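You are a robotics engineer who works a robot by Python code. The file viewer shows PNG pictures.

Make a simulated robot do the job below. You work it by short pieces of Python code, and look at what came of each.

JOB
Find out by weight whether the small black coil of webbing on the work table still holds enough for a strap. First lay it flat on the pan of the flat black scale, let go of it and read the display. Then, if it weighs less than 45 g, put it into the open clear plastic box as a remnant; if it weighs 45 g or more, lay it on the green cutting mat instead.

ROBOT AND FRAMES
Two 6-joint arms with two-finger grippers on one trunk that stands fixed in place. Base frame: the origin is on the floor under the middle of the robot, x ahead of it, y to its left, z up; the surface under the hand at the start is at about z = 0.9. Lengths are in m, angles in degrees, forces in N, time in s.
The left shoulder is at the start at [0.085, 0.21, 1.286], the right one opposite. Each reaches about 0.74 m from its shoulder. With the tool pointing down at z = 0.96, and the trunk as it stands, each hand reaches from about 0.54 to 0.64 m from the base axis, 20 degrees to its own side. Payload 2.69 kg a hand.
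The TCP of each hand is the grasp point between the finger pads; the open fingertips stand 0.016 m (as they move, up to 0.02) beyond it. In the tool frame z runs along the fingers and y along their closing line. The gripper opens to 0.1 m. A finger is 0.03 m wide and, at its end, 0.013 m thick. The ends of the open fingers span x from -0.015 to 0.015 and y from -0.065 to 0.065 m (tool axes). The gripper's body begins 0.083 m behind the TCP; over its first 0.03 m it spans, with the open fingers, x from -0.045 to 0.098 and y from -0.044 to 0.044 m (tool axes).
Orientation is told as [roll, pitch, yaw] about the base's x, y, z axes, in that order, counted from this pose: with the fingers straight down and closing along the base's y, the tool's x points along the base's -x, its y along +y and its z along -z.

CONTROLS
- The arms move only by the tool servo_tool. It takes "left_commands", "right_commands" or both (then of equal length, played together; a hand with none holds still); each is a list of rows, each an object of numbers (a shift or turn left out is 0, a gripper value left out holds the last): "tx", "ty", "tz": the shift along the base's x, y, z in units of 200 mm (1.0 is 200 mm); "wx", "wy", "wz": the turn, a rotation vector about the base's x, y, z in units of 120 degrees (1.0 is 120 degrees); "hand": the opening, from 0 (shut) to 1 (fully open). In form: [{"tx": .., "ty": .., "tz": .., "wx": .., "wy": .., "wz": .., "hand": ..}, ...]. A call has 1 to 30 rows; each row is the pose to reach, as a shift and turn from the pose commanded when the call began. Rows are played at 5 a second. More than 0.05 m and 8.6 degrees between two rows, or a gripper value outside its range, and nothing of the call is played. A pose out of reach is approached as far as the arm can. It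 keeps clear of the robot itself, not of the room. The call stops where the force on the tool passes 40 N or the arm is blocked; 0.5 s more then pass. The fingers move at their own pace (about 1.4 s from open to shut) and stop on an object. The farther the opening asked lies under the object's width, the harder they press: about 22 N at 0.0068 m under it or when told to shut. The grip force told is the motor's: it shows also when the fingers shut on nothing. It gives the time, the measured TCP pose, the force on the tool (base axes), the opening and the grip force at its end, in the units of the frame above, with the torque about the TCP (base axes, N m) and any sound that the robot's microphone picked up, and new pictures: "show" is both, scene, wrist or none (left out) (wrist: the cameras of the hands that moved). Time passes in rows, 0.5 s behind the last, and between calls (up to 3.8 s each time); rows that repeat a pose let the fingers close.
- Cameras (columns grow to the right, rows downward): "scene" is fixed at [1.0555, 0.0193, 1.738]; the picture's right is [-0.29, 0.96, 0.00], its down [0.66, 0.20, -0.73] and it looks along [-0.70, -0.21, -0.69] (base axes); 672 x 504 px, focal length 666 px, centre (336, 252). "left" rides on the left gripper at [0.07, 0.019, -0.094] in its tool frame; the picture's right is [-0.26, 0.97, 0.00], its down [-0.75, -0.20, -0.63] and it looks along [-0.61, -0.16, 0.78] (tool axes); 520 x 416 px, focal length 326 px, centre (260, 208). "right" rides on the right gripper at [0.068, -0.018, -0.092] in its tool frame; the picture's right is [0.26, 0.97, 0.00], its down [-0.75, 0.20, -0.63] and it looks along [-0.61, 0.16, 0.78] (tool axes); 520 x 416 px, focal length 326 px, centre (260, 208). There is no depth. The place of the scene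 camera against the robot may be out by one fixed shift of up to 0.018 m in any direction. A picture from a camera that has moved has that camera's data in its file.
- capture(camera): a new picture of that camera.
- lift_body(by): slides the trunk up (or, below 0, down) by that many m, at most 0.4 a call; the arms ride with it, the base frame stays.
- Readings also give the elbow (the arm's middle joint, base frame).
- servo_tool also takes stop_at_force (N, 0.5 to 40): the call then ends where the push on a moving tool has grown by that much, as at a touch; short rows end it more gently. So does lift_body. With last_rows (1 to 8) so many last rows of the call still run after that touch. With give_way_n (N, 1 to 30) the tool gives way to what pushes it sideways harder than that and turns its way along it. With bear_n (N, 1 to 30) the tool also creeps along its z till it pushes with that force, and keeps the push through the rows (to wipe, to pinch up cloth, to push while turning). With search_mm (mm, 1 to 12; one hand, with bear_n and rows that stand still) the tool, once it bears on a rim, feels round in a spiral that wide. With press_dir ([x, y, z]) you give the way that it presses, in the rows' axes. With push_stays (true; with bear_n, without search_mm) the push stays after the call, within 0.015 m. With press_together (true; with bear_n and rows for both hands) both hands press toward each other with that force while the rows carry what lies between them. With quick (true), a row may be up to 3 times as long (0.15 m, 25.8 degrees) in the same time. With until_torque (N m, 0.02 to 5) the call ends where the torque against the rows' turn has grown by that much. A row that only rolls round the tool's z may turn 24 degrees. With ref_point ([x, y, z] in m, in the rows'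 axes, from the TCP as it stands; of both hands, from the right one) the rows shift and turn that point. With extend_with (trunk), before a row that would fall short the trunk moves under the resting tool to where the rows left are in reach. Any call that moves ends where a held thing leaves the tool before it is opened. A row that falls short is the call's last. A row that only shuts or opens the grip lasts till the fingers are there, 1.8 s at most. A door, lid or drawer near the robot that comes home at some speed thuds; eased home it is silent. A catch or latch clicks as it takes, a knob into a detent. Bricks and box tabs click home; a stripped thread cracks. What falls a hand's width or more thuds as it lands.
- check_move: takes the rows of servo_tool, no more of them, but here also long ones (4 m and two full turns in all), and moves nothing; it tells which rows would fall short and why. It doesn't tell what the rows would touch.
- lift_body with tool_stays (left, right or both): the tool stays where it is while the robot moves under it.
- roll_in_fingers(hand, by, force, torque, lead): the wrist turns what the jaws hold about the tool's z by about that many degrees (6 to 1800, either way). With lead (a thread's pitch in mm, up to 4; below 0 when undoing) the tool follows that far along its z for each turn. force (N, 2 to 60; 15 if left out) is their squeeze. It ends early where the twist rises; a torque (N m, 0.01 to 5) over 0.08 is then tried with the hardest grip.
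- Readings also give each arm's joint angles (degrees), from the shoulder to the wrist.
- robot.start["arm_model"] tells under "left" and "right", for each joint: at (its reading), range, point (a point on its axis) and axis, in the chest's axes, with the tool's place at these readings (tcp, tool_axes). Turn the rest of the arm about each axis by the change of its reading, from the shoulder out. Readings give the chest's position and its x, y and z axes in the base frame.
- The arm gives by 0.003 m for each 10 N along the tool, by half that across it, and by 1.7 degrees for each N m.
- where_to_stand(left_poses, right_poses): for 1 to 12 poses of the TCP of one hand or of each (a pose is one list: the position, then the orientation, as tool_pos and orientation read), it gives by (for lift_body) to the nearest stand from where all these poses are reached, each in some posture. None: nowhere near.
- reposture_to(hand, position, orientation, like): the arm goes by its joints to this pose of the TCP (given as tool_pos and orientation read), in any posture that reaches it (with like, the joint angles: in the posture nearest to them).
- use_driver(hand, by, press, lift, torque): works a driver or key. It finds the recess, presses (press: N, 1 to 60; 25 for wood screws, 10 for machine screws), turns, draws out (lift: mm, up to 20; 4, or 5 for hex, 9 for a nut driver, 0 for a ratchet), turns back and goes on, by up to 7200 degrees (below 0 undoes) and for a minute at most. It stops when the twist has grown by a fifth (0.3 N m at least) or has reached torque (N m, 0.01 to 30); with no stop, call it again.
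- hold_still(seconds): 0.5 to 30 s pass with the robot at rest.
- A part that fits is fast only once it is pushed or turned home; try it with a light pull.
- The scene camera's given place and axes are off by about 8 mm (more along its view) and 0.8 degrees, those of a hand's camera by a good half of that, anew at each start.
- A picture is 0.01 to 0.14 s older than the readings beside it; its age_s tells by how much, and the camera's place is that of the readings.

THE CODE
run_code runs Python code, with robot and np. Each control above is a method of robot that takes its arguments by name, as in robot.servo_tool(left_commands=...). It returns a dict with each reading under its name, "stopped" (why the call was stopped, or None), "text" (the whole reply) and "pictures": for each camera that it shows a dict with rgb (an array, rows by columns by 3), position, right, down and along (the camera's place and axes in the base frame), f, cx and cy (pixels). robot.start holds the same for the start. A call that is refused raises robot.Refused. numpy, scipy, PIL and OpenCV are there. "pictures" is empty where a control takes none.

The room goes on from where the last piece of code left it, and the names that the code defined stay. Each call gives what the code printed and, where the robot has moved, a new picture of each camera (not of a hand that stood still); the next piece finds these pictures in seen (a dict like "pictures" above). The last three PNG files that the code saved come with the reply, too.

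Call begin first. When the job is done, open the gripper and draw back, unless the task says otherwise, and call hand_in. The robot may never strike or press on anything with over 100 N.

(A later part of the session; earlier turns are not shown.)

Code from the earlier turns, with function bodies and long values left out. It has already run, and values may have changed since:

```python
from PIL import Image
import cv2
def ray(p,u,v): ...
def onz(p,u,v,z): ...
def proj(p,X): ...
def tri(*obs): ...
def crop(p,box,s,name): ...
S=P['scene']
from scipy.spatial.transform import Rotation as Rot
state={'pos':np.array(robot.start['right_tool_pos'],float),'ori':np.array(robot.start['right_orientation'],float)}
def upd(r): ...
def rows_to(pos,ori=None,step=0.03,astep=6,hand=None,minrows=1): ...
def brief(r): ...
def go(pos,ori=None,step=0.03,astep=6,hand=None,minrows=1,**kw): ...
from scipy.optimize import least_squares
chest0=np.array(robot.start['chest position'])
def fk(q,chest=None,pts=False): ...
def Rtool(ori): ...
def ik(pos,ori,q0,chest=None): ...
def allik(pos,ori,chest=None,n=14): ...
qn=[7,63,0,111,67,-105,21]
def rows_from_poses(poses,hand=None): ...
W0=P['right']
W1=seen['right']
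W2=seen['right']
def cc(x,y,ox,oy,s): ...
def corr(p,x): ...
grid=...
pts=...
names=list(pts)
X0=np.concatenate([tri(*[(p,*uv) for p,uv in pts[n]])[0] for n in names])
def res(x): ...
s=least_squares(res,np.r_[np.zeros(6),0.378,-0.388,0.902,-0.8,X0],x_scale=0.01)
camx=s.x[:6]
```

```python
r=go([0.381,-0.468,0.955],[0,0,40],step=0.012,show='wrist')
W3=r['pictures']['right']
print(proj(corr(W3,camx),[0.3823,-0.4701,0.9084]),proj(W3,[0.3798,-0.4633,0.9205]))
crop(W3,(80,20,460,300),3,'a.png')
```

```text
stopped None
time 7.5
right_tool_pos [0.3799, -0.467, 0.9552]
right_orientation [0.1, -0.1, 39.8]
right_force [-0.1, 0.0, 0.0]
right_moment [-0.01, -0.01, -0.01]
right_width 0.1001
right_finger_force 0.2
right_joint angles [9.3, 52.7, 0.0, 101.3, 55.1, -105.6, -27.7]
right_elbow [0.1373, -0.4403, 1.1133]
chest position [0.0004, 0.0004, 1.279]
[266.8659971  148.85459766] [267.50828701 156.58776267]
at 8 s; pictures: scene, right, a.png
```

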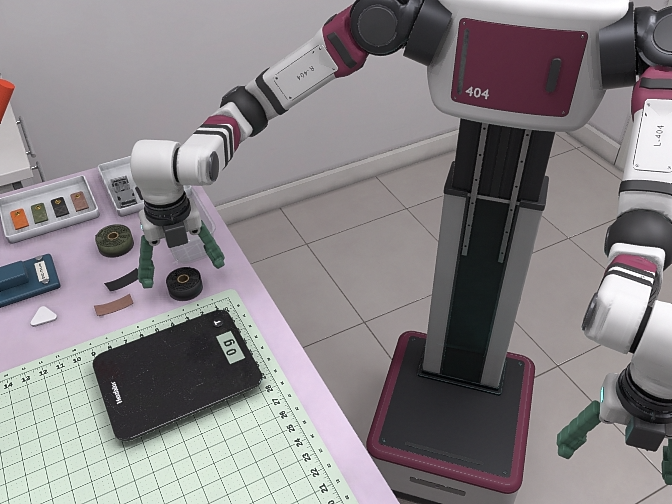

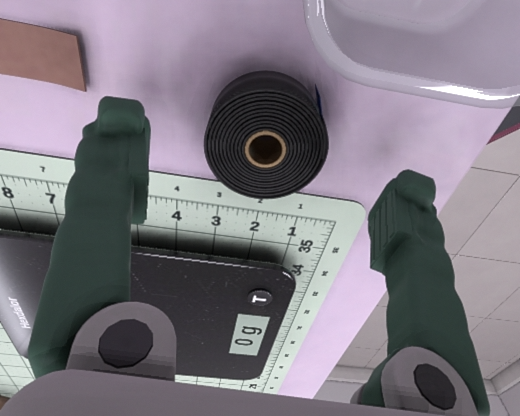

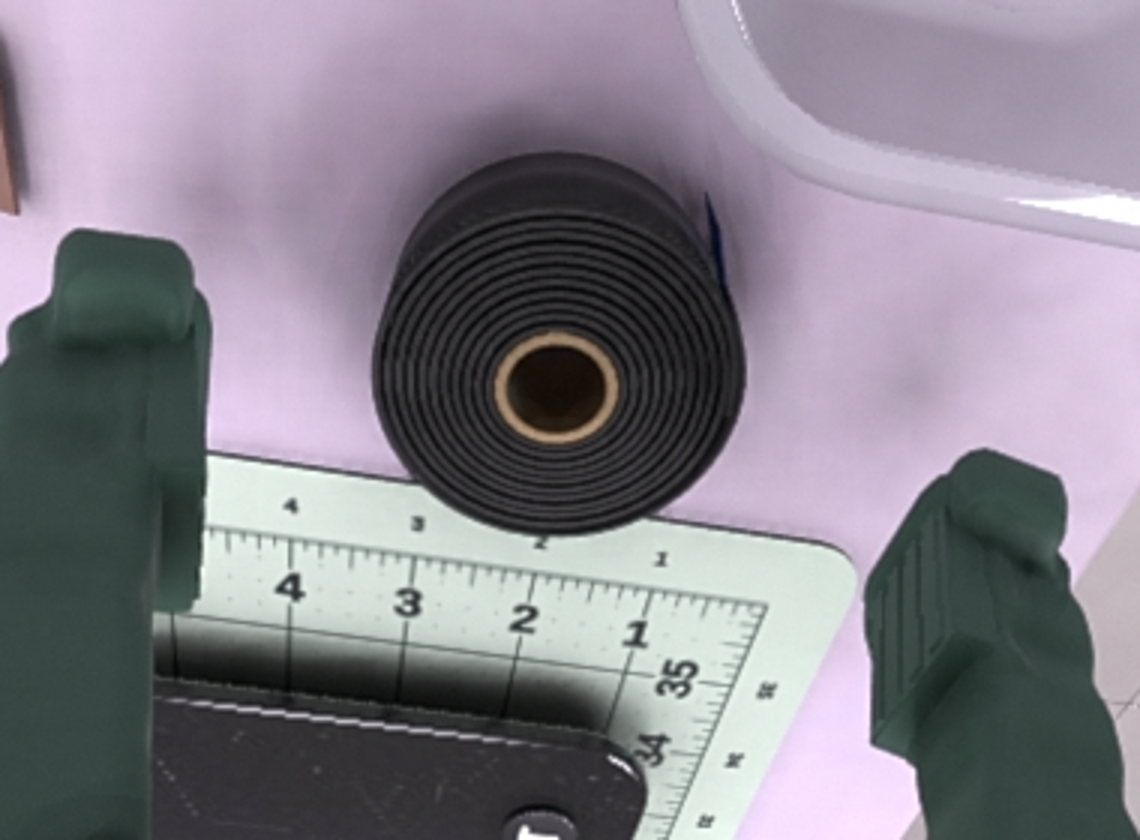

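```python
grid+=[(W3,0,0,cc(767,604,80,20,3)),(W3,1,0,cc(651,589,80,20,3)),(W3,2,0,cc(534,573,80,20,3)),(W3,3,0,cc(413,557,80,20,3)),(W3,4,0,cc(290,540,80,20,3))]
pts['coil'].append((W3,cc(556,388,80,20,3)));pts['b1'].append((W3,cc(19,215,80,20,3)))
s=least_squares(res,s.x,x_scale=0.01);camx=s.x[:6]
print(np.round(s.x[:3]*1000,1),np.round(np.degrees(s.x[3:6]),2),s.x[6:9],np.degrees(s.x[9]),np.sqrt(np.mean(s.fun**2)))
for k,n in enumerate(names): print(n,np.round(s.x[10+3*k:13+3*k],4))
c3=corr(W3,camx);zt=s.x[12]
print('edges',onz(c3,*cc(373,375,80,20,3),zt),onz(c3,*cc(746,375,80,20,3),zt))
coil=s.x[10:13].copy()
r=go([coil[0],coil[1],0.93],[0,0,40],step=0.008)
r=go([coil[0],coil[1],0.898],[0,0,40],step=0.002,stop_at_force=3)
```

```text
[-1.2 -7.4 -5.9] [-0.64 -1.12 -1.18] [ 0.38049023 -0.39148301  0.88826297] -43.86175130297277 0.5515791535807171
coil [ 0.3817 -0.4703  0.9089]
btn [ 0.4543 -0.3766  0.9102]
d1 [ 0.4759 -0.3663  0.9094]
d2 [ 0.4574 -0.3508  0.9109]
k1 [ 0.3649 -0.5761  0.8882]
k2 [ 0.3774 -0.5549  0.8901]
k3 [ 0.4153 -0.6087  0.8935]
b1 [ 0.4417 -0.5365  0.8906]
logo [ 0.6187 -0.4581  0.9077]
edges [ 0.40433444 -0.48851693  0.90888533] [ 0.35569962 -0.45552568  0.90888533]
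stopped None
time 8.7
right_tool_pos [0.3826, -0.4707, 0.9307]
right_orientation [0.2, 0.0, 39.8]
right_force [0.0, 0.9, -0.2]
right_moment [0.02, -0.03, 0.01]
right_width 0.1001
right_finger_force 0.0
right_joint angles [9.7, 48.9, 0.0, 96.5, 50.2, -103.5, -31.9]
right_elbow [0.1377, -0.4233, 1.0986]
chest position [0.0007, 0.0003, 1.279]
stopped stopped in row 10 (right hand): the force on the tool changed by as much as was asked; the commanded pose now lies on the row's line, as far along as the tool got
time 11.1
right_tool_pos [0.3828, -0.4714, 0.9156]
right_orientation [-0.1, 0.0, 40.0]
right_force [0.1, -1.1, 0.6]
right_moment [0.0, -0.06, -0.02]
right_width 0.1001
right_finger_force 0.0
right_joint angles [9.4, 46.9, 0.0, 94.5, 47.7, -102.0, -33.7]
right_elbow [0.1412, -0.421, 1.0903]
chest position [0.0004, 0.0006, 1.2789]
at 11 s; pictures: scene, right
```

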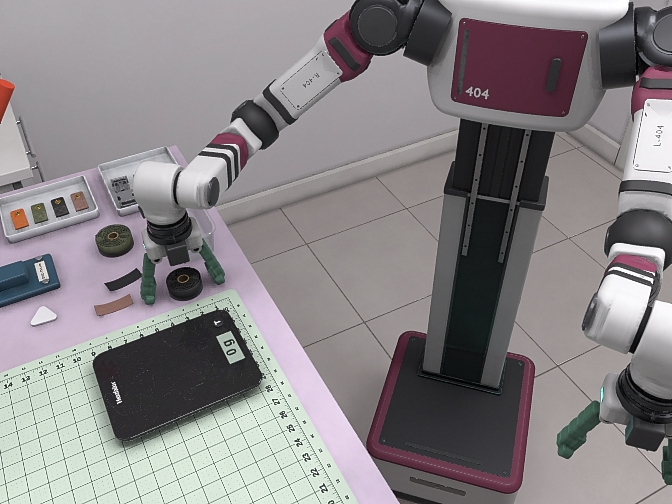

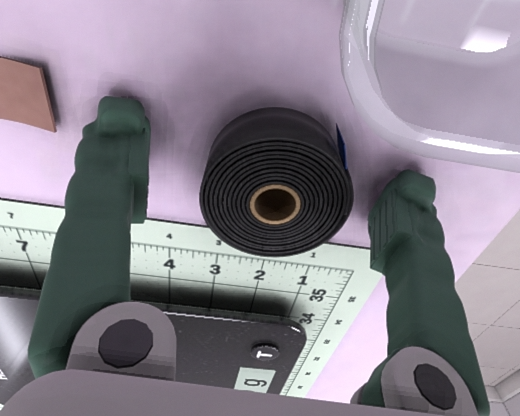

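```python
r=robot.hold_still(seconds=1);upd(r);print(r['right_force'],r['right_moment'])
r=go([state['pos'][0],state['pos'][1],0.902],[0,0,40],step=0.001,stop_at_force=5)
r=robot.hold_still(seconds=1);upd(r);print(r['right_force'],r['right_moment'],r['right_tool_pos'])
```

```text
[-0.8, 0.2, 1.2] [-0.03, -0.03, -0.01]
stopped stopped in row 4 (right hand): the force on the tool changed by as much as was asked; the commanded pose now lies on the row's line, as far along as the tool got
time 13.4
right_tool_pos [0.3829, -0.4715, 0.9156]
right_orientation [0.0, 0.0, 40.0]
right_force [0.7, -0.5, -0.4]
right_moment [0.01, -0.01, 0.02]
right_width 0.1001
right_finger_force 0.0
right_joint angles [9.4, 46.9, 0.0, 94.4, 47.7, -102.0, -33.7]
right_elbow [0.1412, -0.421, 1.0903]
chest position [0.0004, 0.0006, 1.2789]
[-0.1, -0.6, 0.4] [-0.02, 0.0, 0.03] [0.3829, -0.4715, 0.9156]
at 14 s; pictures: scene
```

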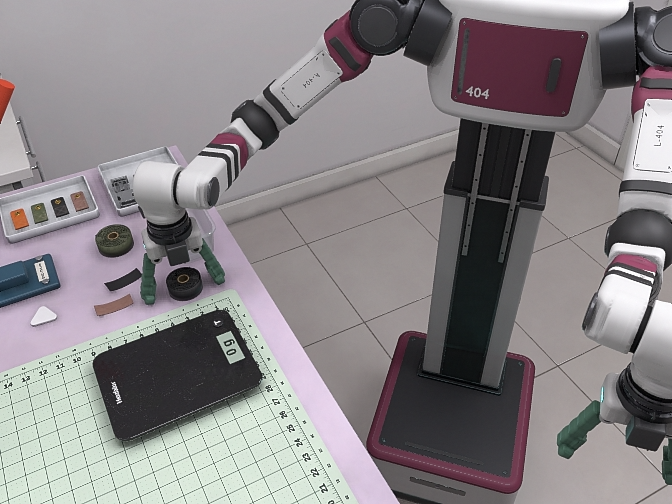

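```python
r=go([0.3822,-0.4705,0.9215],[0,0,40],step=0.003)
rows=[{'hand':h} for h in (0.9,0.8,0.72,0.66,0.6,0.55,0.5,0.48,0.48,0.48,0.48)]
r=robot.servo_tool(right_commands=rows,show='wrist');upd(r);brief(r)
```

```text
stopped None
time 15.4
right_tool_pos [0.3816, -0.47, 0.9212]
right_orientation [0.2, 0.0, 40.4]
right_force [0.7, 0.2, 0.0]
right_moment [0.05, 0.0, -0.03]
right_width 0.1001
right_finger_force 0.1
right_joint angles [9.4, 47.5, 0.0, 95.8, 48.6, -102.9, -33.2]
right_elbow [0.1402, -0.4219, 1.0946]
chest position [0.0005, 0.0004, 1.279]
stopped None
time 19.4
right_tool_pos [0.3815, -0.4701, 0.9213]
right_orientation [0.3, 0.1, 40.4]
right_force [0.0, -0.1, 0.4]
right_moment [-0.01, 0.02, 0.0]
right_width 0.0577
right_finger_force 20.7
right_joint angles [9.5, 47.5, 0.0, 95.7, 48.6, -103.0, -33.2]
right_elbow [0.1421, -0.421, 1.0933]
chest position [0.0004, 0.0005, 1.279]
at 19 s; pictures: scene, right
```

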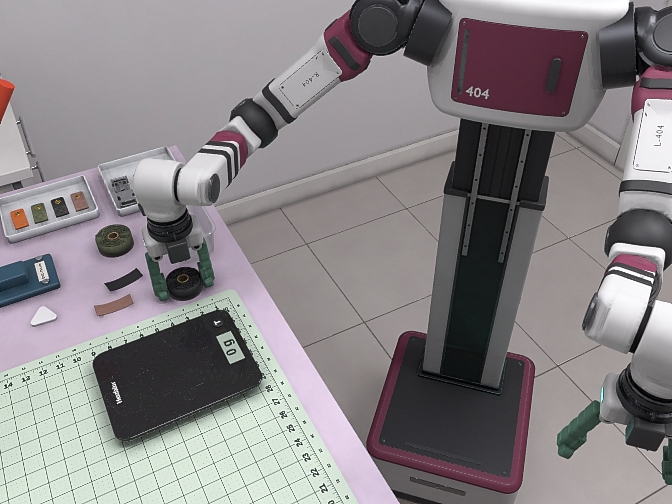

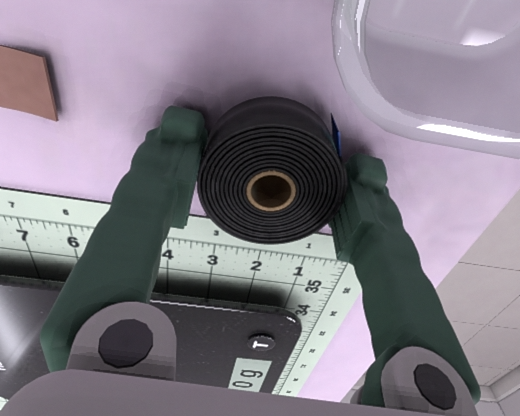

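```python
r=go([0.3815,-0.470,0.968],[0,0,40],step=0.008)
c1=corr(W1,camx);c2=corr(W2,camx)
A=onz(c1,*cc(95,440,140,130,4),0.909);D=onz(c1,*cc(410,765,140,130,4),0.909);B=onz(c2,*cc(742,322,140,150,5),0.909);C=onz(c2,*cc(592,893,140,150,5),0.909)
print(A,B,C,D,(A+B+C+D)/4)
for p,o in (([0.553,-0.402,0.968],[0,0,20]),([0.553,-0.402,0.968],[0,0,40]),([0.553,-0.402,0.94],[0,0,40])):
    print(p,robot.check_move(right_commands=rows_to(p,o,step=0.015))['text'])
```

```text
stopped None
time 21.0
right_tool_pos [0.3816, -0.4705, 0.9662]
right_orientation [-0.1, -0.4, 39.9]
right_force [-0.1, 0.0, -1.0]
right_moment [-0.04, -0.03, 0.01]
right_width 0.0577
right_finger_force 21.1
right_joint angles [9.5, 55.0, 0.0, 102.6, 57.6, -105.6, -26.3]
right_elbow [0.137, -0.4468, 1.1229]
chest position [0.0003, 0.0004, 1.279]
[ 0.56272666 -0.5294062   0.909     ] [ 0.41161831 -0.38438991  0.909     ] [ 0.52577175 -0.26197325  0.909     ] [ 0.69075885 -0.41150501  0.909     ] [ 0.54771889 -0.39681859  0.909     ]
[0.553, -0.402, 0.968] every row is in reach
[0.553, -0.402, 0.968] every row is in reach
[0.553, -0.402, 0.94] every row is in reach
at 21 s; pictures: scene, right
```

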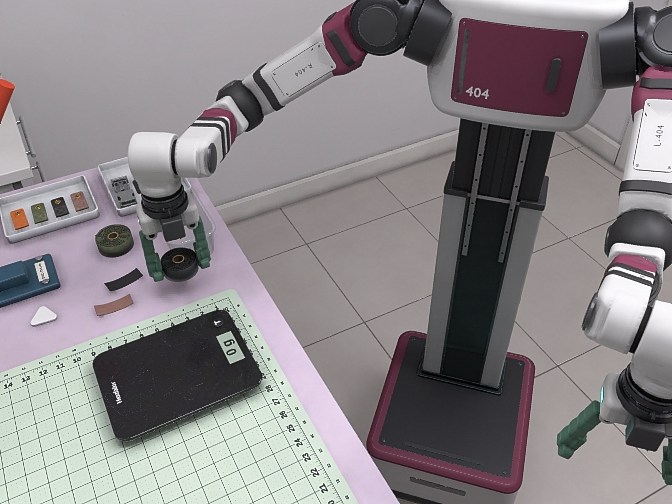

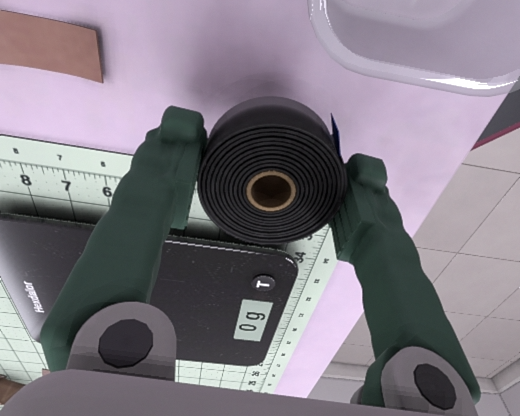

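```python
r=go([0.552,-0.402,0.970],[0,0,30],step=0.012)
```

```text
stopped None
time 24.7
right_tool_pos [0.5542, -0.4021, 0.9718]
right_orientation [-0.3, 0.1, 29.9]
right_force [-0.4, 0.8, -1.0]
right_moment [-0.03, -0.01, 0.02]
right_width 0.0577
right_finger_force 20.9
right_joint angles [52.2, 29.0, 0.0, 45.6, 24.3, -100.3, -35.3]
right_elbow [0.3247, -0.3117, 1.1576]
chest position [0.0005, 0.0011, 1.2792]
at 25 s; pictures: scene, right
```

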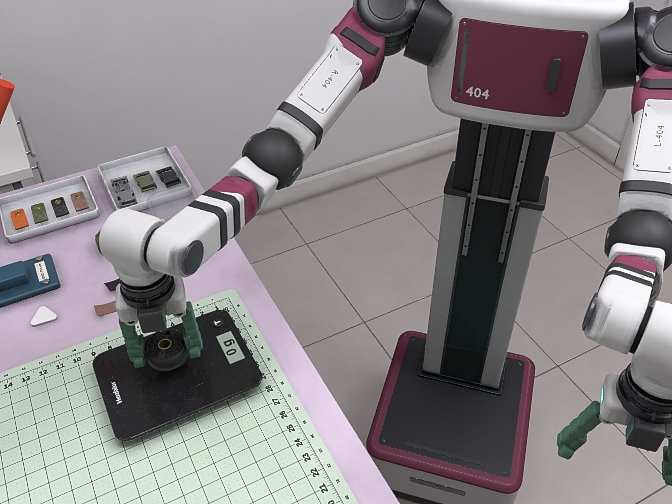

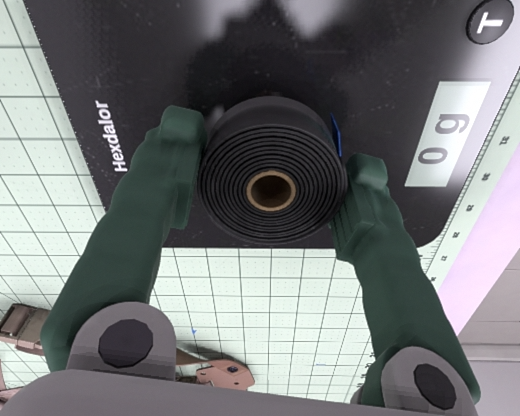

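```python
r=go([0.552,-0.402,0.955],[0,0,30],step=0.005)
r=go([0.552,-0.402,0.930],[0,0,30],step=0.001,stop_at_force=3)
```

```text
stopped None
time 25.9
right_tool_pos [0.5503, -0.4017, 0.9545]
right_orientation [0.2, 0.1, 29.8]
right_force [0.2, 0.1, -0.3]
right_moment [0.01, -0.02, 0.0]
right_width 0.0577
right_finger_force 20.8
right_joint angles [51.5, 28.4, 0.0, 43.2, 24.3, -97.6, -36.0]
right_elbow [0.3236, -0.3083, 1.1569]
chest position [0.0002, 0.0007, 1.2792]
stopped stopped in row 17 (right hand): the force on the tool changed by as much as was asked; the commanded pose now lies on the row's line, as far along as the tool got
time 29.8
right_tool_pos [0.5501, -0.403, 0.9423]
right_orientation [0.3, 0.0, 30.3]
right_force [0.4, 0.0, 0.4]
right_moment [-0.01, -0.01, 0.04]
right_width 0.0577
right_finger_force 20.8
right_joint angles [52.1, 27.7, 0.0, 38.9, 23.6, -94.0, -37.6]
right_elbow [0.3244, -0.3047, 1.1581]
chest position [0.0002, -0.0002, 1.2783]
at 30 s; pictures: scene, right
```

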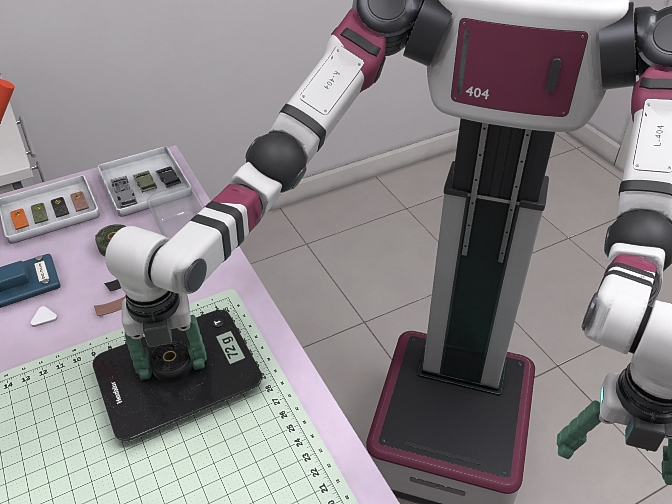

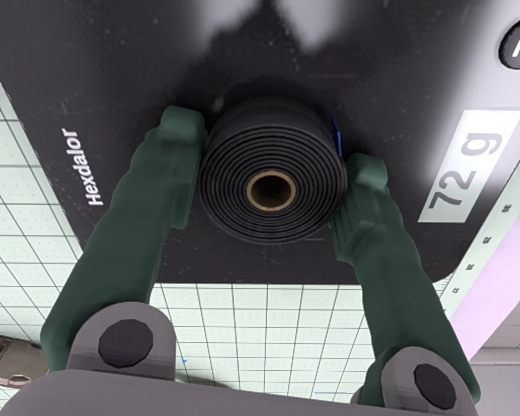

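```python
place=state['pos'].copy()
rows=[{'hand':h} for h in (0.56,0.62,0.7,0.8,0.9,0.9,0.9,0.9)]
r=robot.servo_tool(right_commands=rows);upd(r);brief(r)
print(robot.check_move(right_commands=rows_to([0.552,-0.402,1.0],[0,0,30],step=0.008))['text'])
r=go([0.552,-0.402,0.995],[0,0,30],step=0.008)
r=robot.hold_still(seconds=3);upd(r)
ra=robot.capture(camera='right');Wa=ra['pictures']['right']
r=robot.hold_still(seconds=3);upd(r)
Sa=robot.capture(camera='scene')['pictures']['scene']
Image.fromarray(Wa['rgb']).resize((1040,832),Image.BICUBIC).save('a.png')
Image.fromarray(Sa['rgb']).crop((80,280,280,450)).resize((1000,850),Image.BICUBIC).rotate(-110,expand=True).save('b.png')
```

```text
stopped None
time 31.9
right_tool_pos [0.5504, -0.4026, 0.9435]
right_orientation [0.3, 0.1, 30.3]
right_force [0.2, -0.2, -0.9]
right_moment [0.01, 0.02, -0.02]
right_width 0.0897
right_finger_force 0.2
right_joint angles [51.8, 27.7, 0.0, 39.7, 23.6, -94.4, -37.4]
right_elbow [0.325, -0.3059, 1.1534]
chest position [0.0003, -0.0002, 1.2783]
every row is in reach
stopped None
time 33.8
right_tool_pos [0.5527, -0.4006, 0.9935]
right_orientation [-0.4, 0.2, 29.9]
right_force [0.0, 0.0, 0.2]
right_moment [0.01, 0.0, -0.01]
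right_width 0.0897
right_finger_force 0.1
right_joint angles [52.1, 29.8, 0.0, 50.8, 25.2, -105.2, -33.6]
right_elbow [0.3209, -0.3158, 1.162]
chest position [0.0003, -0.0002, 1.2783]
at 40 s; pictures: scene, right, a.png, b.png
```

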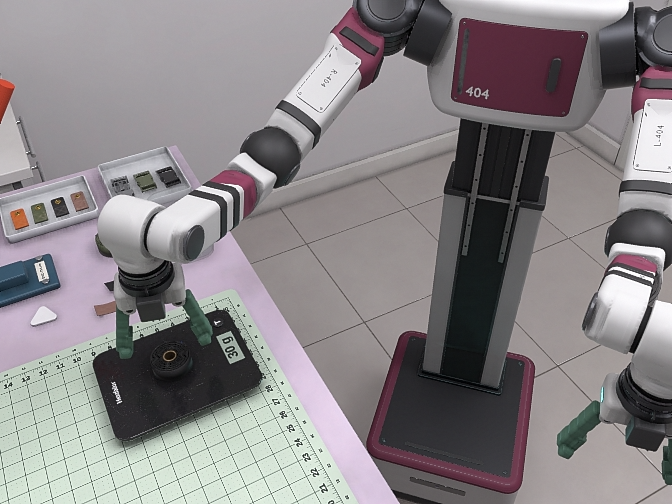

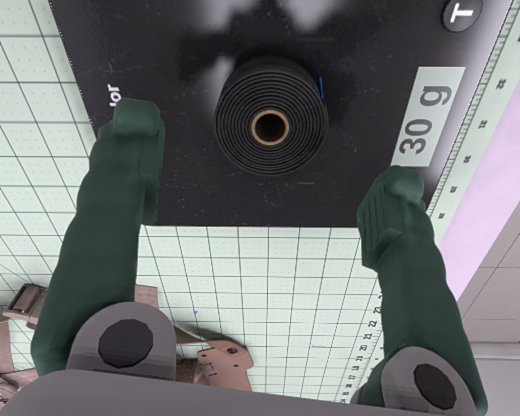

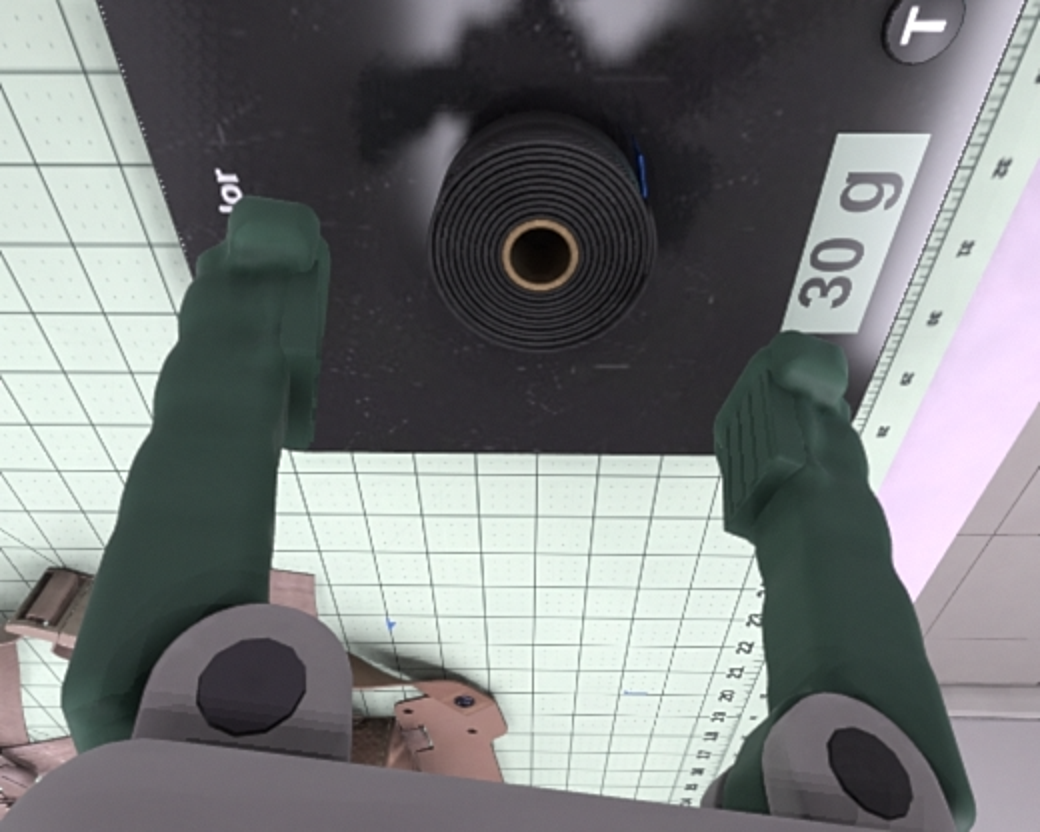

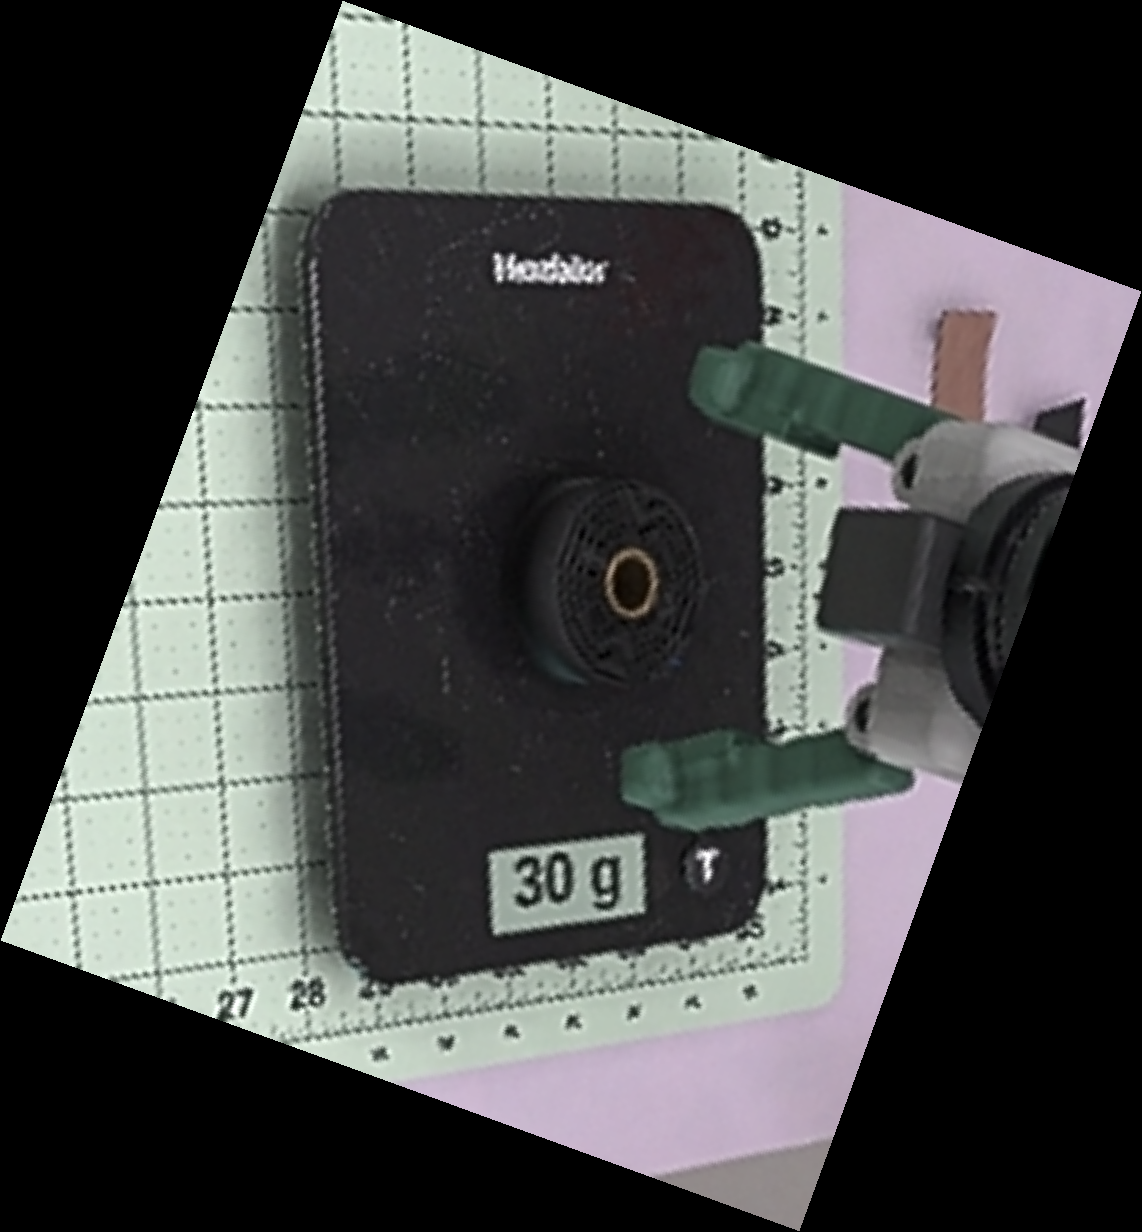

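```python
# rim outer outline points
rim=[(W0,cc(x,y,200,0,3)) for x,y in [(480,305),(520,415),(562,525),(740,124),(785,170),(812,300),(838,460),(828,520),(780,556),(720,575),(600,160)][:-1]]
rim+=[(W1,cc(x,y,180,0,5)) for x,y in [(45,3),(100,85),(170,145),(260,167),(340,150),(450,85),(585,3)]]
rim+=[(W2,cc(x,y,180,20,5)) for x,y in [(560,5),(630,72),(720,105),(900,142),(1095,175)]]
rim+=[(W3,cc(x,y,80,20,3)) for x,y in [(680,5),(705,80),(760,150),(850,197),(1000,225),(1138,246)]]
rim+=[(W2,(415,56)),(W2,(455,40)),(W2,(482,12))]
def sd(x,X):
    cx,cy,a,L,Wd,rr,z=x
    d=X[:2]-[cx,cy];u=abs(d@[np.cos(a),np.sin(a)])-L/2+rr;v=abs(d@[-np.sin(a),np.cos(a)])-Wd/2+rr
    return np.hypot(max(u,0),max(v,0))+min(max(u,v),0)-rr
sb=least_squares(lambda x:[sd(x,onz(corr(p,camx),*uv,x[6]))*1000 for p,uv in rim],[0.26,-0.52,0.7,0.15,0.1,0.02,0.945],x_scale=0.01)
print(np.round(sb.x,4),np.degrees(sb.x[2]),np.round(sb.fun,1))
bx=sb.x
def outline(x,n=12):
    cx,cy,a,L,Wd,rr,z=x;o=[]
    for k,(su,sv) in enumerate([(1,1),(-1,1),(-1,-1),(1,-1)]):
        for t in np.linspace(0,np.pi/2,n):
            u=su*(L/2-rr)+rr*np.cos(t+k*np.pi/2);v=sv*(Wd/2-rr)+rr*np.sin(t+k*np.pi/2)
            o.append([cx+u*np.cos(a)-v*np.sin(a),cy+u*np.sin(a)+v*np.cos(a),z])
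    return np.array(o)
im=cv2.resize(W0['rgb'],None,fx=3,fy=3,interpolation=cv2.INTER_CUBIC)
cv2.polylines(im,[np.int32([proj(corr(W0,camx),X)*3 for X in outline(bx)])],True,(255,0,0),1)
Image.fromarray(im).crop((950,50,1560,700)).save('a.png')
im=cv2.resize(S['rgb'],None,fx=6,fy=6,interpolation=cv2.INTER_CUBIC)
cv2.polylines(im,[np.int32([proj(S,X+[0,0,0.012])*6 for X in outline(bx)])],True,(255,0,0),1)
Image.fromarray(im).crop((780,1000,1450,1850)).save('b.png')
```

```text
[ 0.2611 -0.5323  0.7807  0.1638  0.0879  0.0258  0.9446] 44.729702003809 [ 0.1  0.1  0.   0.  -0.3  1.1  1.1  1.5  0.8 -0.8 -0.4 -0.2  0.5  0.4
  0.1  0.1  0.4  0.3  0.7  0.5  0.4 -0.2 -0.3 -0.2 -0.3 -0.1 -0.3 -1.
 -0.6 -1.5 -1.9]
at 40 s; pictures: a.png, b.png
```

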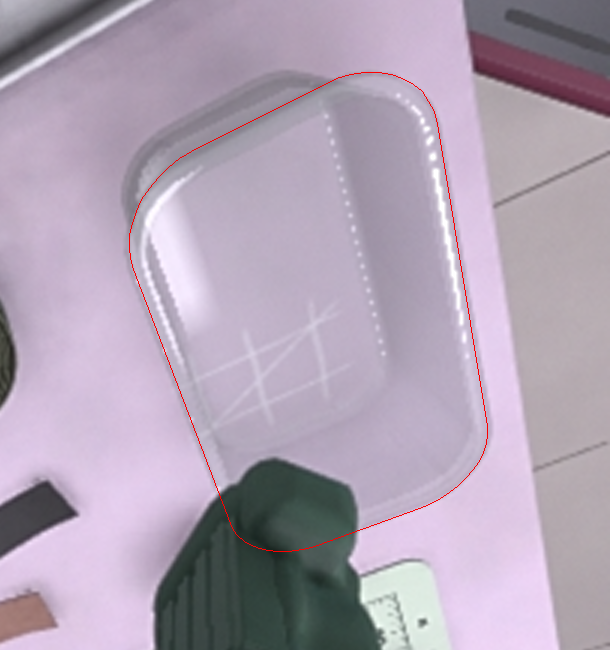

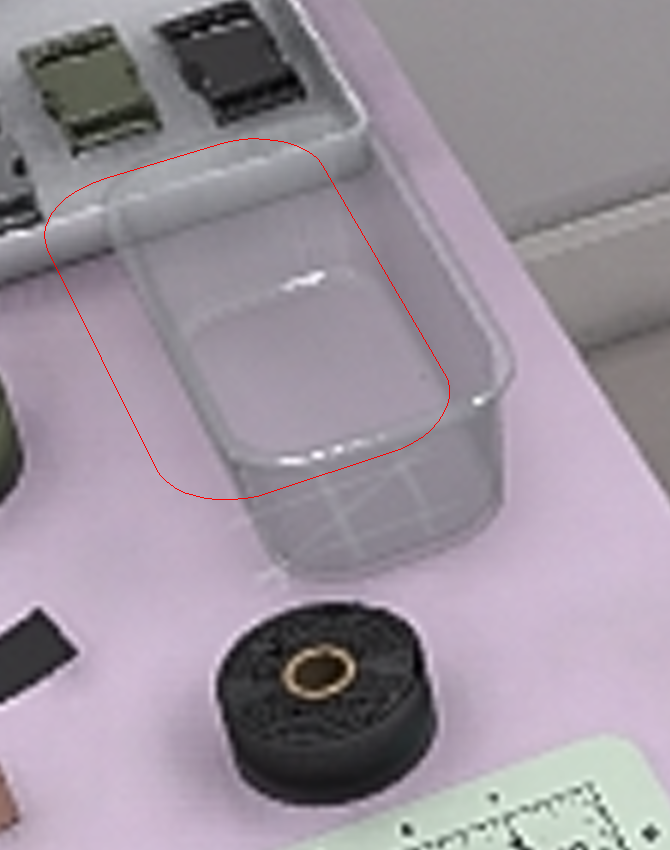

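```python
r=go([0.5505,-0.4027,0.96],[0,0,30],step=0.008)
r=go([0.5505,-0.4027,0.9435],[0,0,30],step=0.003,stop_at_force=5,show='wrist')
```

```text
stopped None
time 41.2
right_tool_pos [0.5503, -0.4021, 0.9591]
right_orientation [0.2, -0.4, 29.7]
right_force [-0.4, -0.1, -0.4]
right_moment [0.0, -0.01, -0.01]
right_width 0.0897
right_finger_force 0.1
right_joint angles [50.8, 28.8, 0.0, 45.3, 24.9, -98.5, -35.6]
right_elbow [0.3189, -0.3129, 1.1519]
chest position [0.0002, -0.0003, 1.2783]
stopped None
time 42.7
right_tool_pos [0.5513, -0.4043, 0.9441]
right_orientation [0.1, 0.2, 30.3]
right_force [0.6, -0.3, 0.2]
right_moment [0.0, 0.03, 0.02]
right_width 0.0897
right_finger_force 0.0
right_joint angles [52.2, 28.0, 0.0, 39.1, 23.8, -94.4, -37.8]
right_elbow [0.3247, -0.3096, 1.1557]
chest position [0.0004, -0.0002, 1.2783]
at 43 s; pictures: scene, right
```

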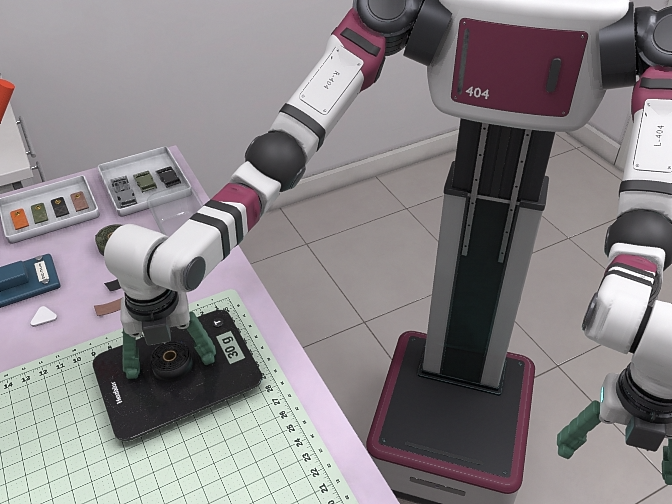

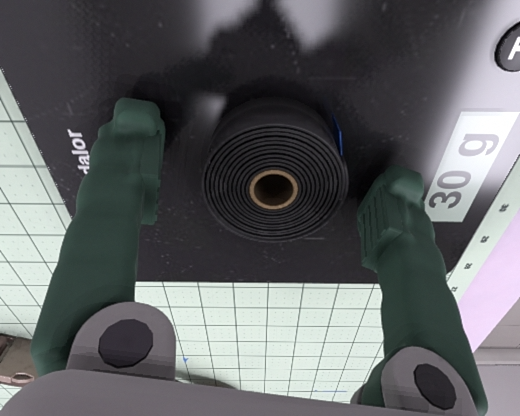

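```python
rows=[{'hand':h} for h in (0.8,0.72,0.66,0.6,0.55,0.5,0.48,0.48,0.48,0.48)]
r=robot.servo_tool(right_commands=rows);upd(r);brief(r)
assert 0.053<r['right_width']<0.062
r=go([0.551,-0.404,0.972],[0,0,30],step=0.006)
rows=rows_to([0.40,-0.46,0.972],[0,0,0],step=0.015,astep=4)
c=robot.check_move(right_commands=rows)['text'];print(c)
if 'short' not in c: r=go([0.40,-0.46,0.972],[0,0,0],step=0.015,astep=4)
for dz in (0.05,0.07,0.09):
    print(dz,[(np.round(ik([0.261,-0.532,z],[0,0,-45],qn,chest0+[0,0,dz])[0]).tolist(),round(ik([0.261,-0.532,z],[0,0,-45],qn,chest0+[0,0,dz])[1],2)) for z in (1.02,1.0,0.92)])
```

```text
stopped None
time 46.3
right_tool_pos [0.5494, -0.4045, 0.9449]
right_orientation [-0.3, 0.3, 30.3]
right_force [-0.2, 0.3, 0.3]
right_moment [0.0, -0.02, -0.04]
right_width 0.058
right_finger_force 21.4
right_joint angles [51.5, 27.8, 0.0, 40.8, 23.3, -94.9, -37.2]
right_elbow [0.3227, -0.3042, 1.1555]
chest position [0.0001, -0.0001, 1.2783]
stopped None
time 47.8
right_tool_pos [0.5509, -0.4038, 0.9714]
right_orientation [0.0, -0.2, 29.8]
right_force [0.2, -0.5, 0.1]
right_moment [0.01, 0.01, -0.02]
right_width 0.058
right_finger_force 21.2
right_joint angles [51.4, 29.3, 0.0, 46.8, 25.2, -100.6, -35.2]
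right_elbow [0.321, -0.3156, 1.1595]
chest position [0.0002, -0.0004, 1.2783]
every row is in reach
stopped None
time 50.5
right_tool_pos [0.4009, -0.4578, 0.9709]
right_orientation [0.0, 0.1, 0.3]
right_force [0.0, -0.1, 0.1]
right_moment [0.01, 0.03, 0.01]
right_width 0.058
right_finger_force 20.4
right_joint angles [14.6, 50.8, 0.0, 99.9, 53.7, -110.0, 12.3]
right_elbow [0.1627, -0.4302, 1.1108]
chest position [0.0004, -0.0003, 1.2783]
0.05 [([-34.0, 96.0, 0.0, 112.0, 85.0, -57.0, 59.0], np.float64(0.0)), ([-28.0, 85.0, 0.0, 110.0, 78.0, -66.0, 58.0], np.float64(0.0)), ([-17.0, 60.0, 0.0, 98.0, 59.0, -78.0, 47.0], np.float64(0.0))]
0.07 [([-28.0, 85.0, 0.0, 110.0, 78.0, -66.0, 58.0], np.float64(0.0)), ([-24.0, 77.0, 0.0, 108.0, 72.0, -72.0, 56.0], np.float64(0.0)), ([-15.0, 56.0, 0.0, 94.0, 55.0, -78.0, 44.0], np.float64(0.0))]
0.09 [([-24.0, 77.0, 0.0, 108.0, 72.0, -72.0, 56.0], np.float64(0.0)), ([-21.0, 71.0, 0.0, 105.0, 67.0, -75.0, 53.0], np.float64(0.0)), ([-13.0, 52.0, 0.0, 90.0, 52.0, -78.0, 41.0], np.float64(0.0))]
at 50 s; pictures: scene, right
```

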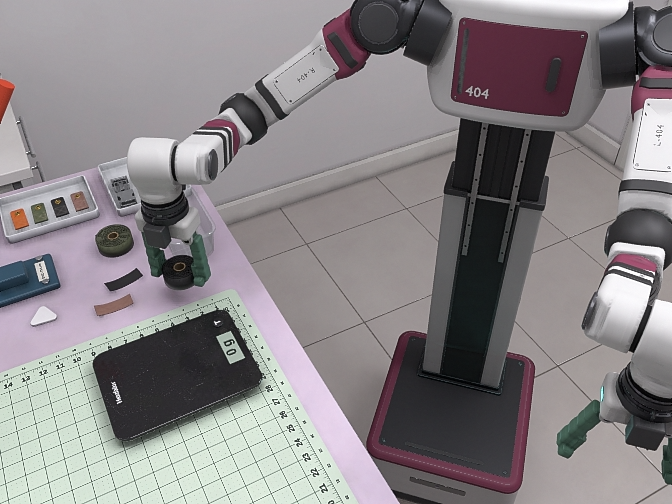

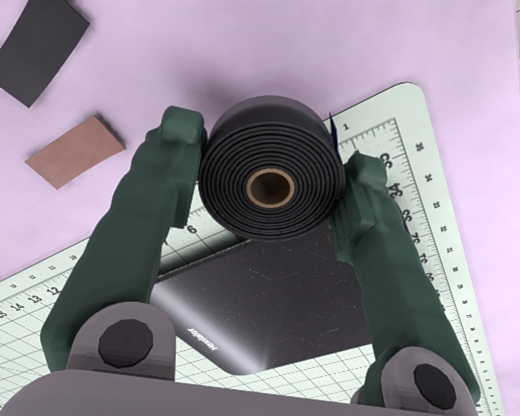

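```python
r=robot.lift_body(by=0.08);upd(r);brief(r)
tgt=[0.261,-0.532,1.015]
rows=rows_to(tgt,[0,0,-45],step=0.012,astep=3)
c=robot.check_move(right_commands=rows)['text'];print(c)
if 'short' not in c: r=go(tgt,[0,0,-45],step=0.012,astep=3)
```

```text
stopped None
time 52.0
right_tool_pos [0.4002, -0.4581, 1.0501]
right_orientation [0.1, 0.1, 0.4]
right_force [-0.1, -0.4, 0.0]
right_moment [0.0, 0.02, 0.0]
right_width 0.058
right_finger_force 20.4
right_joint angles [14.6, 50.5, 0.0, 99.7, 53.4, -110.0, 12.1]
right_elbow [0.1619, -0.4307, 1.1932]
chest position [-0.0, -0.0001, 1.3592]
every row is in reach
stopped None
time 55.6
right_tool_pos [0.2604, -0.5317, 1.0167]
right_orientation [0.4, 0.0, -45.2]
right_force [-0.1, -0.9, -0.9]
right_moment [0.01, -0.02, -0.02]
right_width 0.058
right_finger_force 21.3
right_joint angles [-25.4, 79.8, 0.0, 108.4, 74.4, -69.4, 56.4]
right_elbow [0.0282, -0.4956, 1.31]
chest position [-0.0005, -0.0003, 1.3592]
at 56 s; pictures: scene, right, left
```

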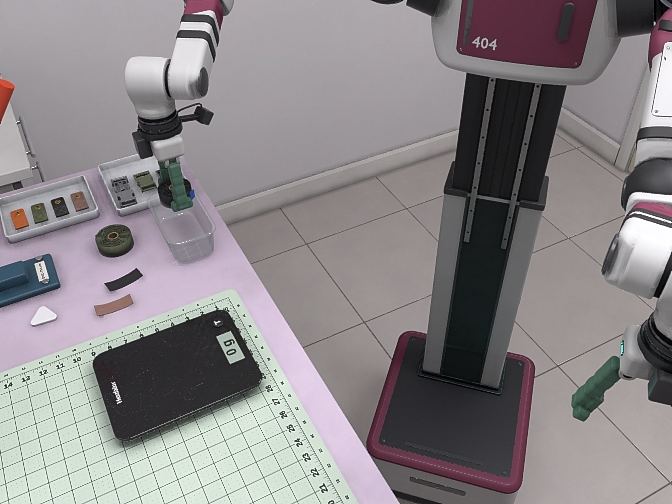

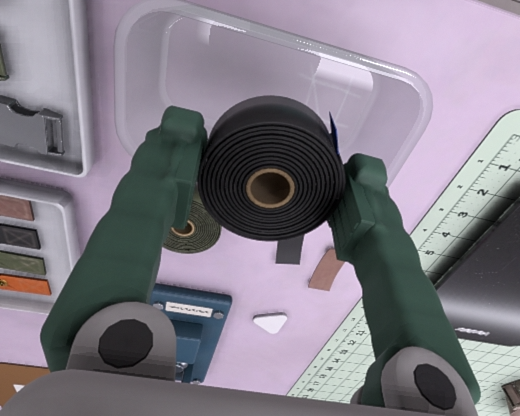

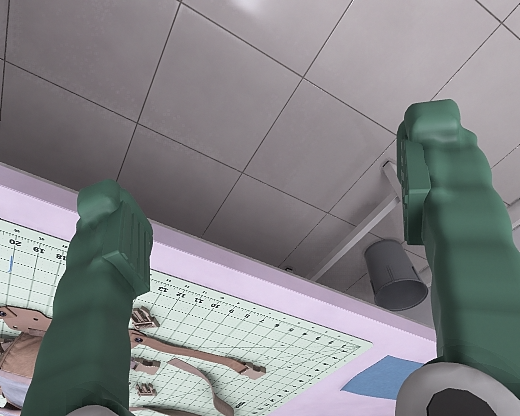

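```python
W5=seen['right'];c5=corr(W5,camx)
im=cv2.resize(W5['rgb'],None,fx=3,fy=3,interpolation=cv2.INTER_CUBIC)
Image.fromarray(im).crop((300,0,1380,720)).save('b.png')
cv2.polylines(im,[np.int32([proj(c5,X)*3 for X in outline(bx)])],True,(255,0,0),1)
ch=onz(c5,270.5,187.5,state['pos'][2]-0.0124-0.002);print(ch,ch-state['pos'])
for z,col in ((bx[6],(0,255,0)),(0.889,(0,0,255))):
    cv2.polylines(im,[np.int32([proj(c5,[ch[0]+0.0295*np.cos(t),ch[1]+0.0295*np.sin(t),z])*3 for t in np.linspace(0,6.283,40)])],True,col,1)
Image.fromarray(im).crop((300,0,1380,720)).save('a.png')
```

```text
[ 0.25915736 -0.53036867  1.0023    ] [-0.00124264  0.00133133 -0.0144    ]
at 56 s; pictures: b.png, a.png
```

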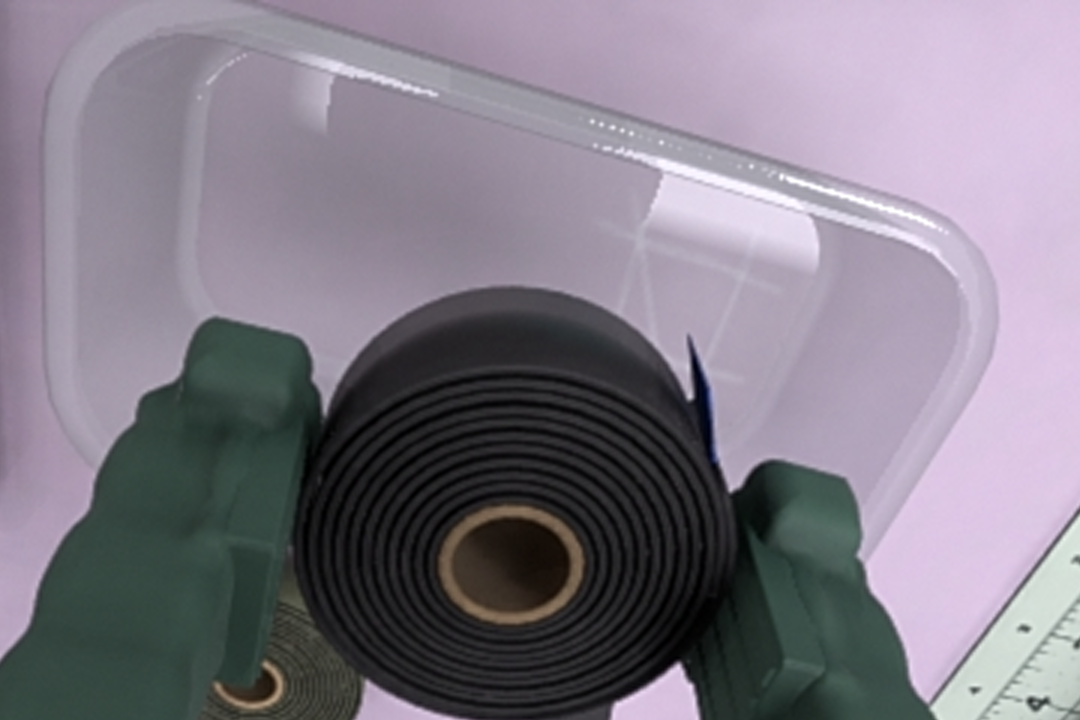

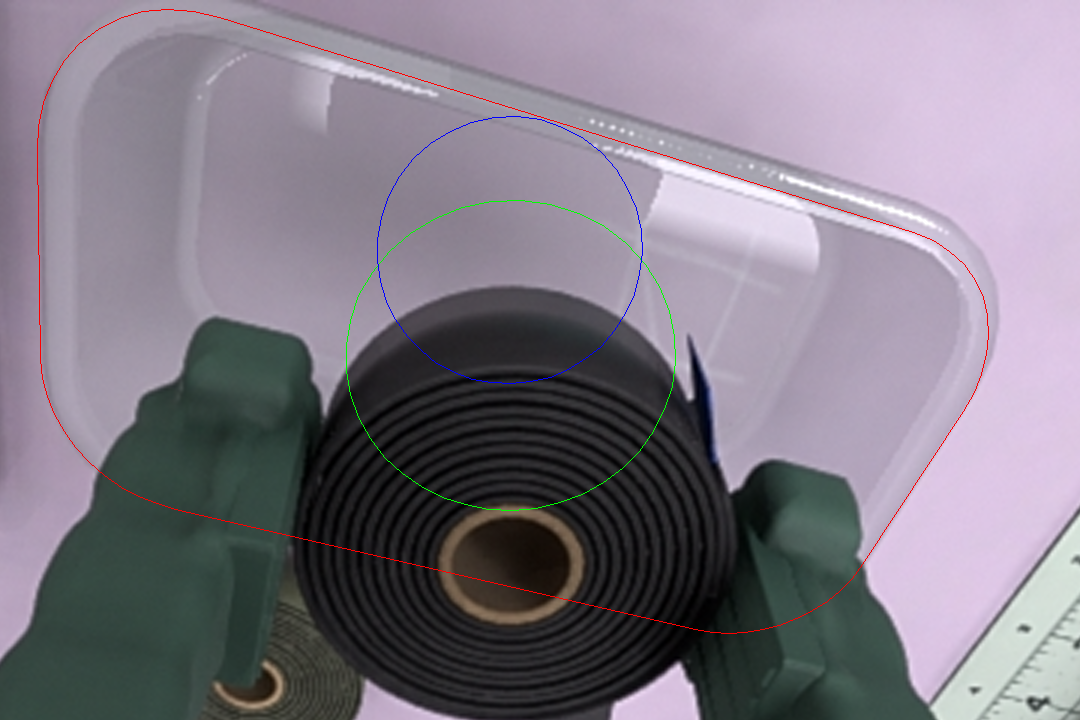

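```python
rim+=[(W5,cc(x,y,300,0,3)) for x,y in [(45,150),(45,300),(52,400),(90,460),(60,70),(110,12),(260,3),(500,76),(750,152),(930,208),(985,265),(997,330),(965,410),(880,545)]]
sb=least_squares(lambda x:[sd(x,onz(corr(p,camx),*uv,x[6]))*1000 for p,uv in rim],bx,x_scale=0.01)
print(np.round(sb.x,4),np.degrees(sb.x[2]),np.round(sb.fun,1));bx=sb.x
r=go([0.2612,-0.5323,0.985],[0,0,-45],step=0.005,show='wrist')
W6=r['pictures']['right']
crop(W6,(40,0,520,340),2,'a.png')
```

```text
[ 0.2447 -0.5442  0.8832  0.173   0.0945 -0.0394  1.0321] 50.60631200999484 [  1.4  -1.2   2.4   6.1  -7.5 -31.1 -35.7 -41.7 -40.1 -25.7 -15.  -10.7
  -5.4  -0.8   1.5   2.5   3.7   5.2   2.3  -1.3  -4.4  -3.9  15.1  14.6
  13.7  12.2   9.9   7.8  -4.   -7.3 -12.    9.8  -1.   -9.3 -14.3  14.9
  18.8  20.9  19.6  18.2  17.   14.    9.9  13.4  17.5]
stopped None
time 57.4
right_tool_pos [0.2621, -0.5318, 0.9839]
right_orientation [-0.3, -0.1, -44.9]
right_force [0.6, 0.0, 0.0]
right_moment [-0.02, -0.02, 0.0]
right_width 0.058
right_finger_force 21.1
right_joint angles [-20.0, 68.4, 0.0, 104.0, 65.3, -76.4, 52.3]
right_elbow [0.0254, -0.4793, 1.2558]
chest position [-0.0, -0.0003, 1.3592]
at 57 s; pictures: scene, right, a.png
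```

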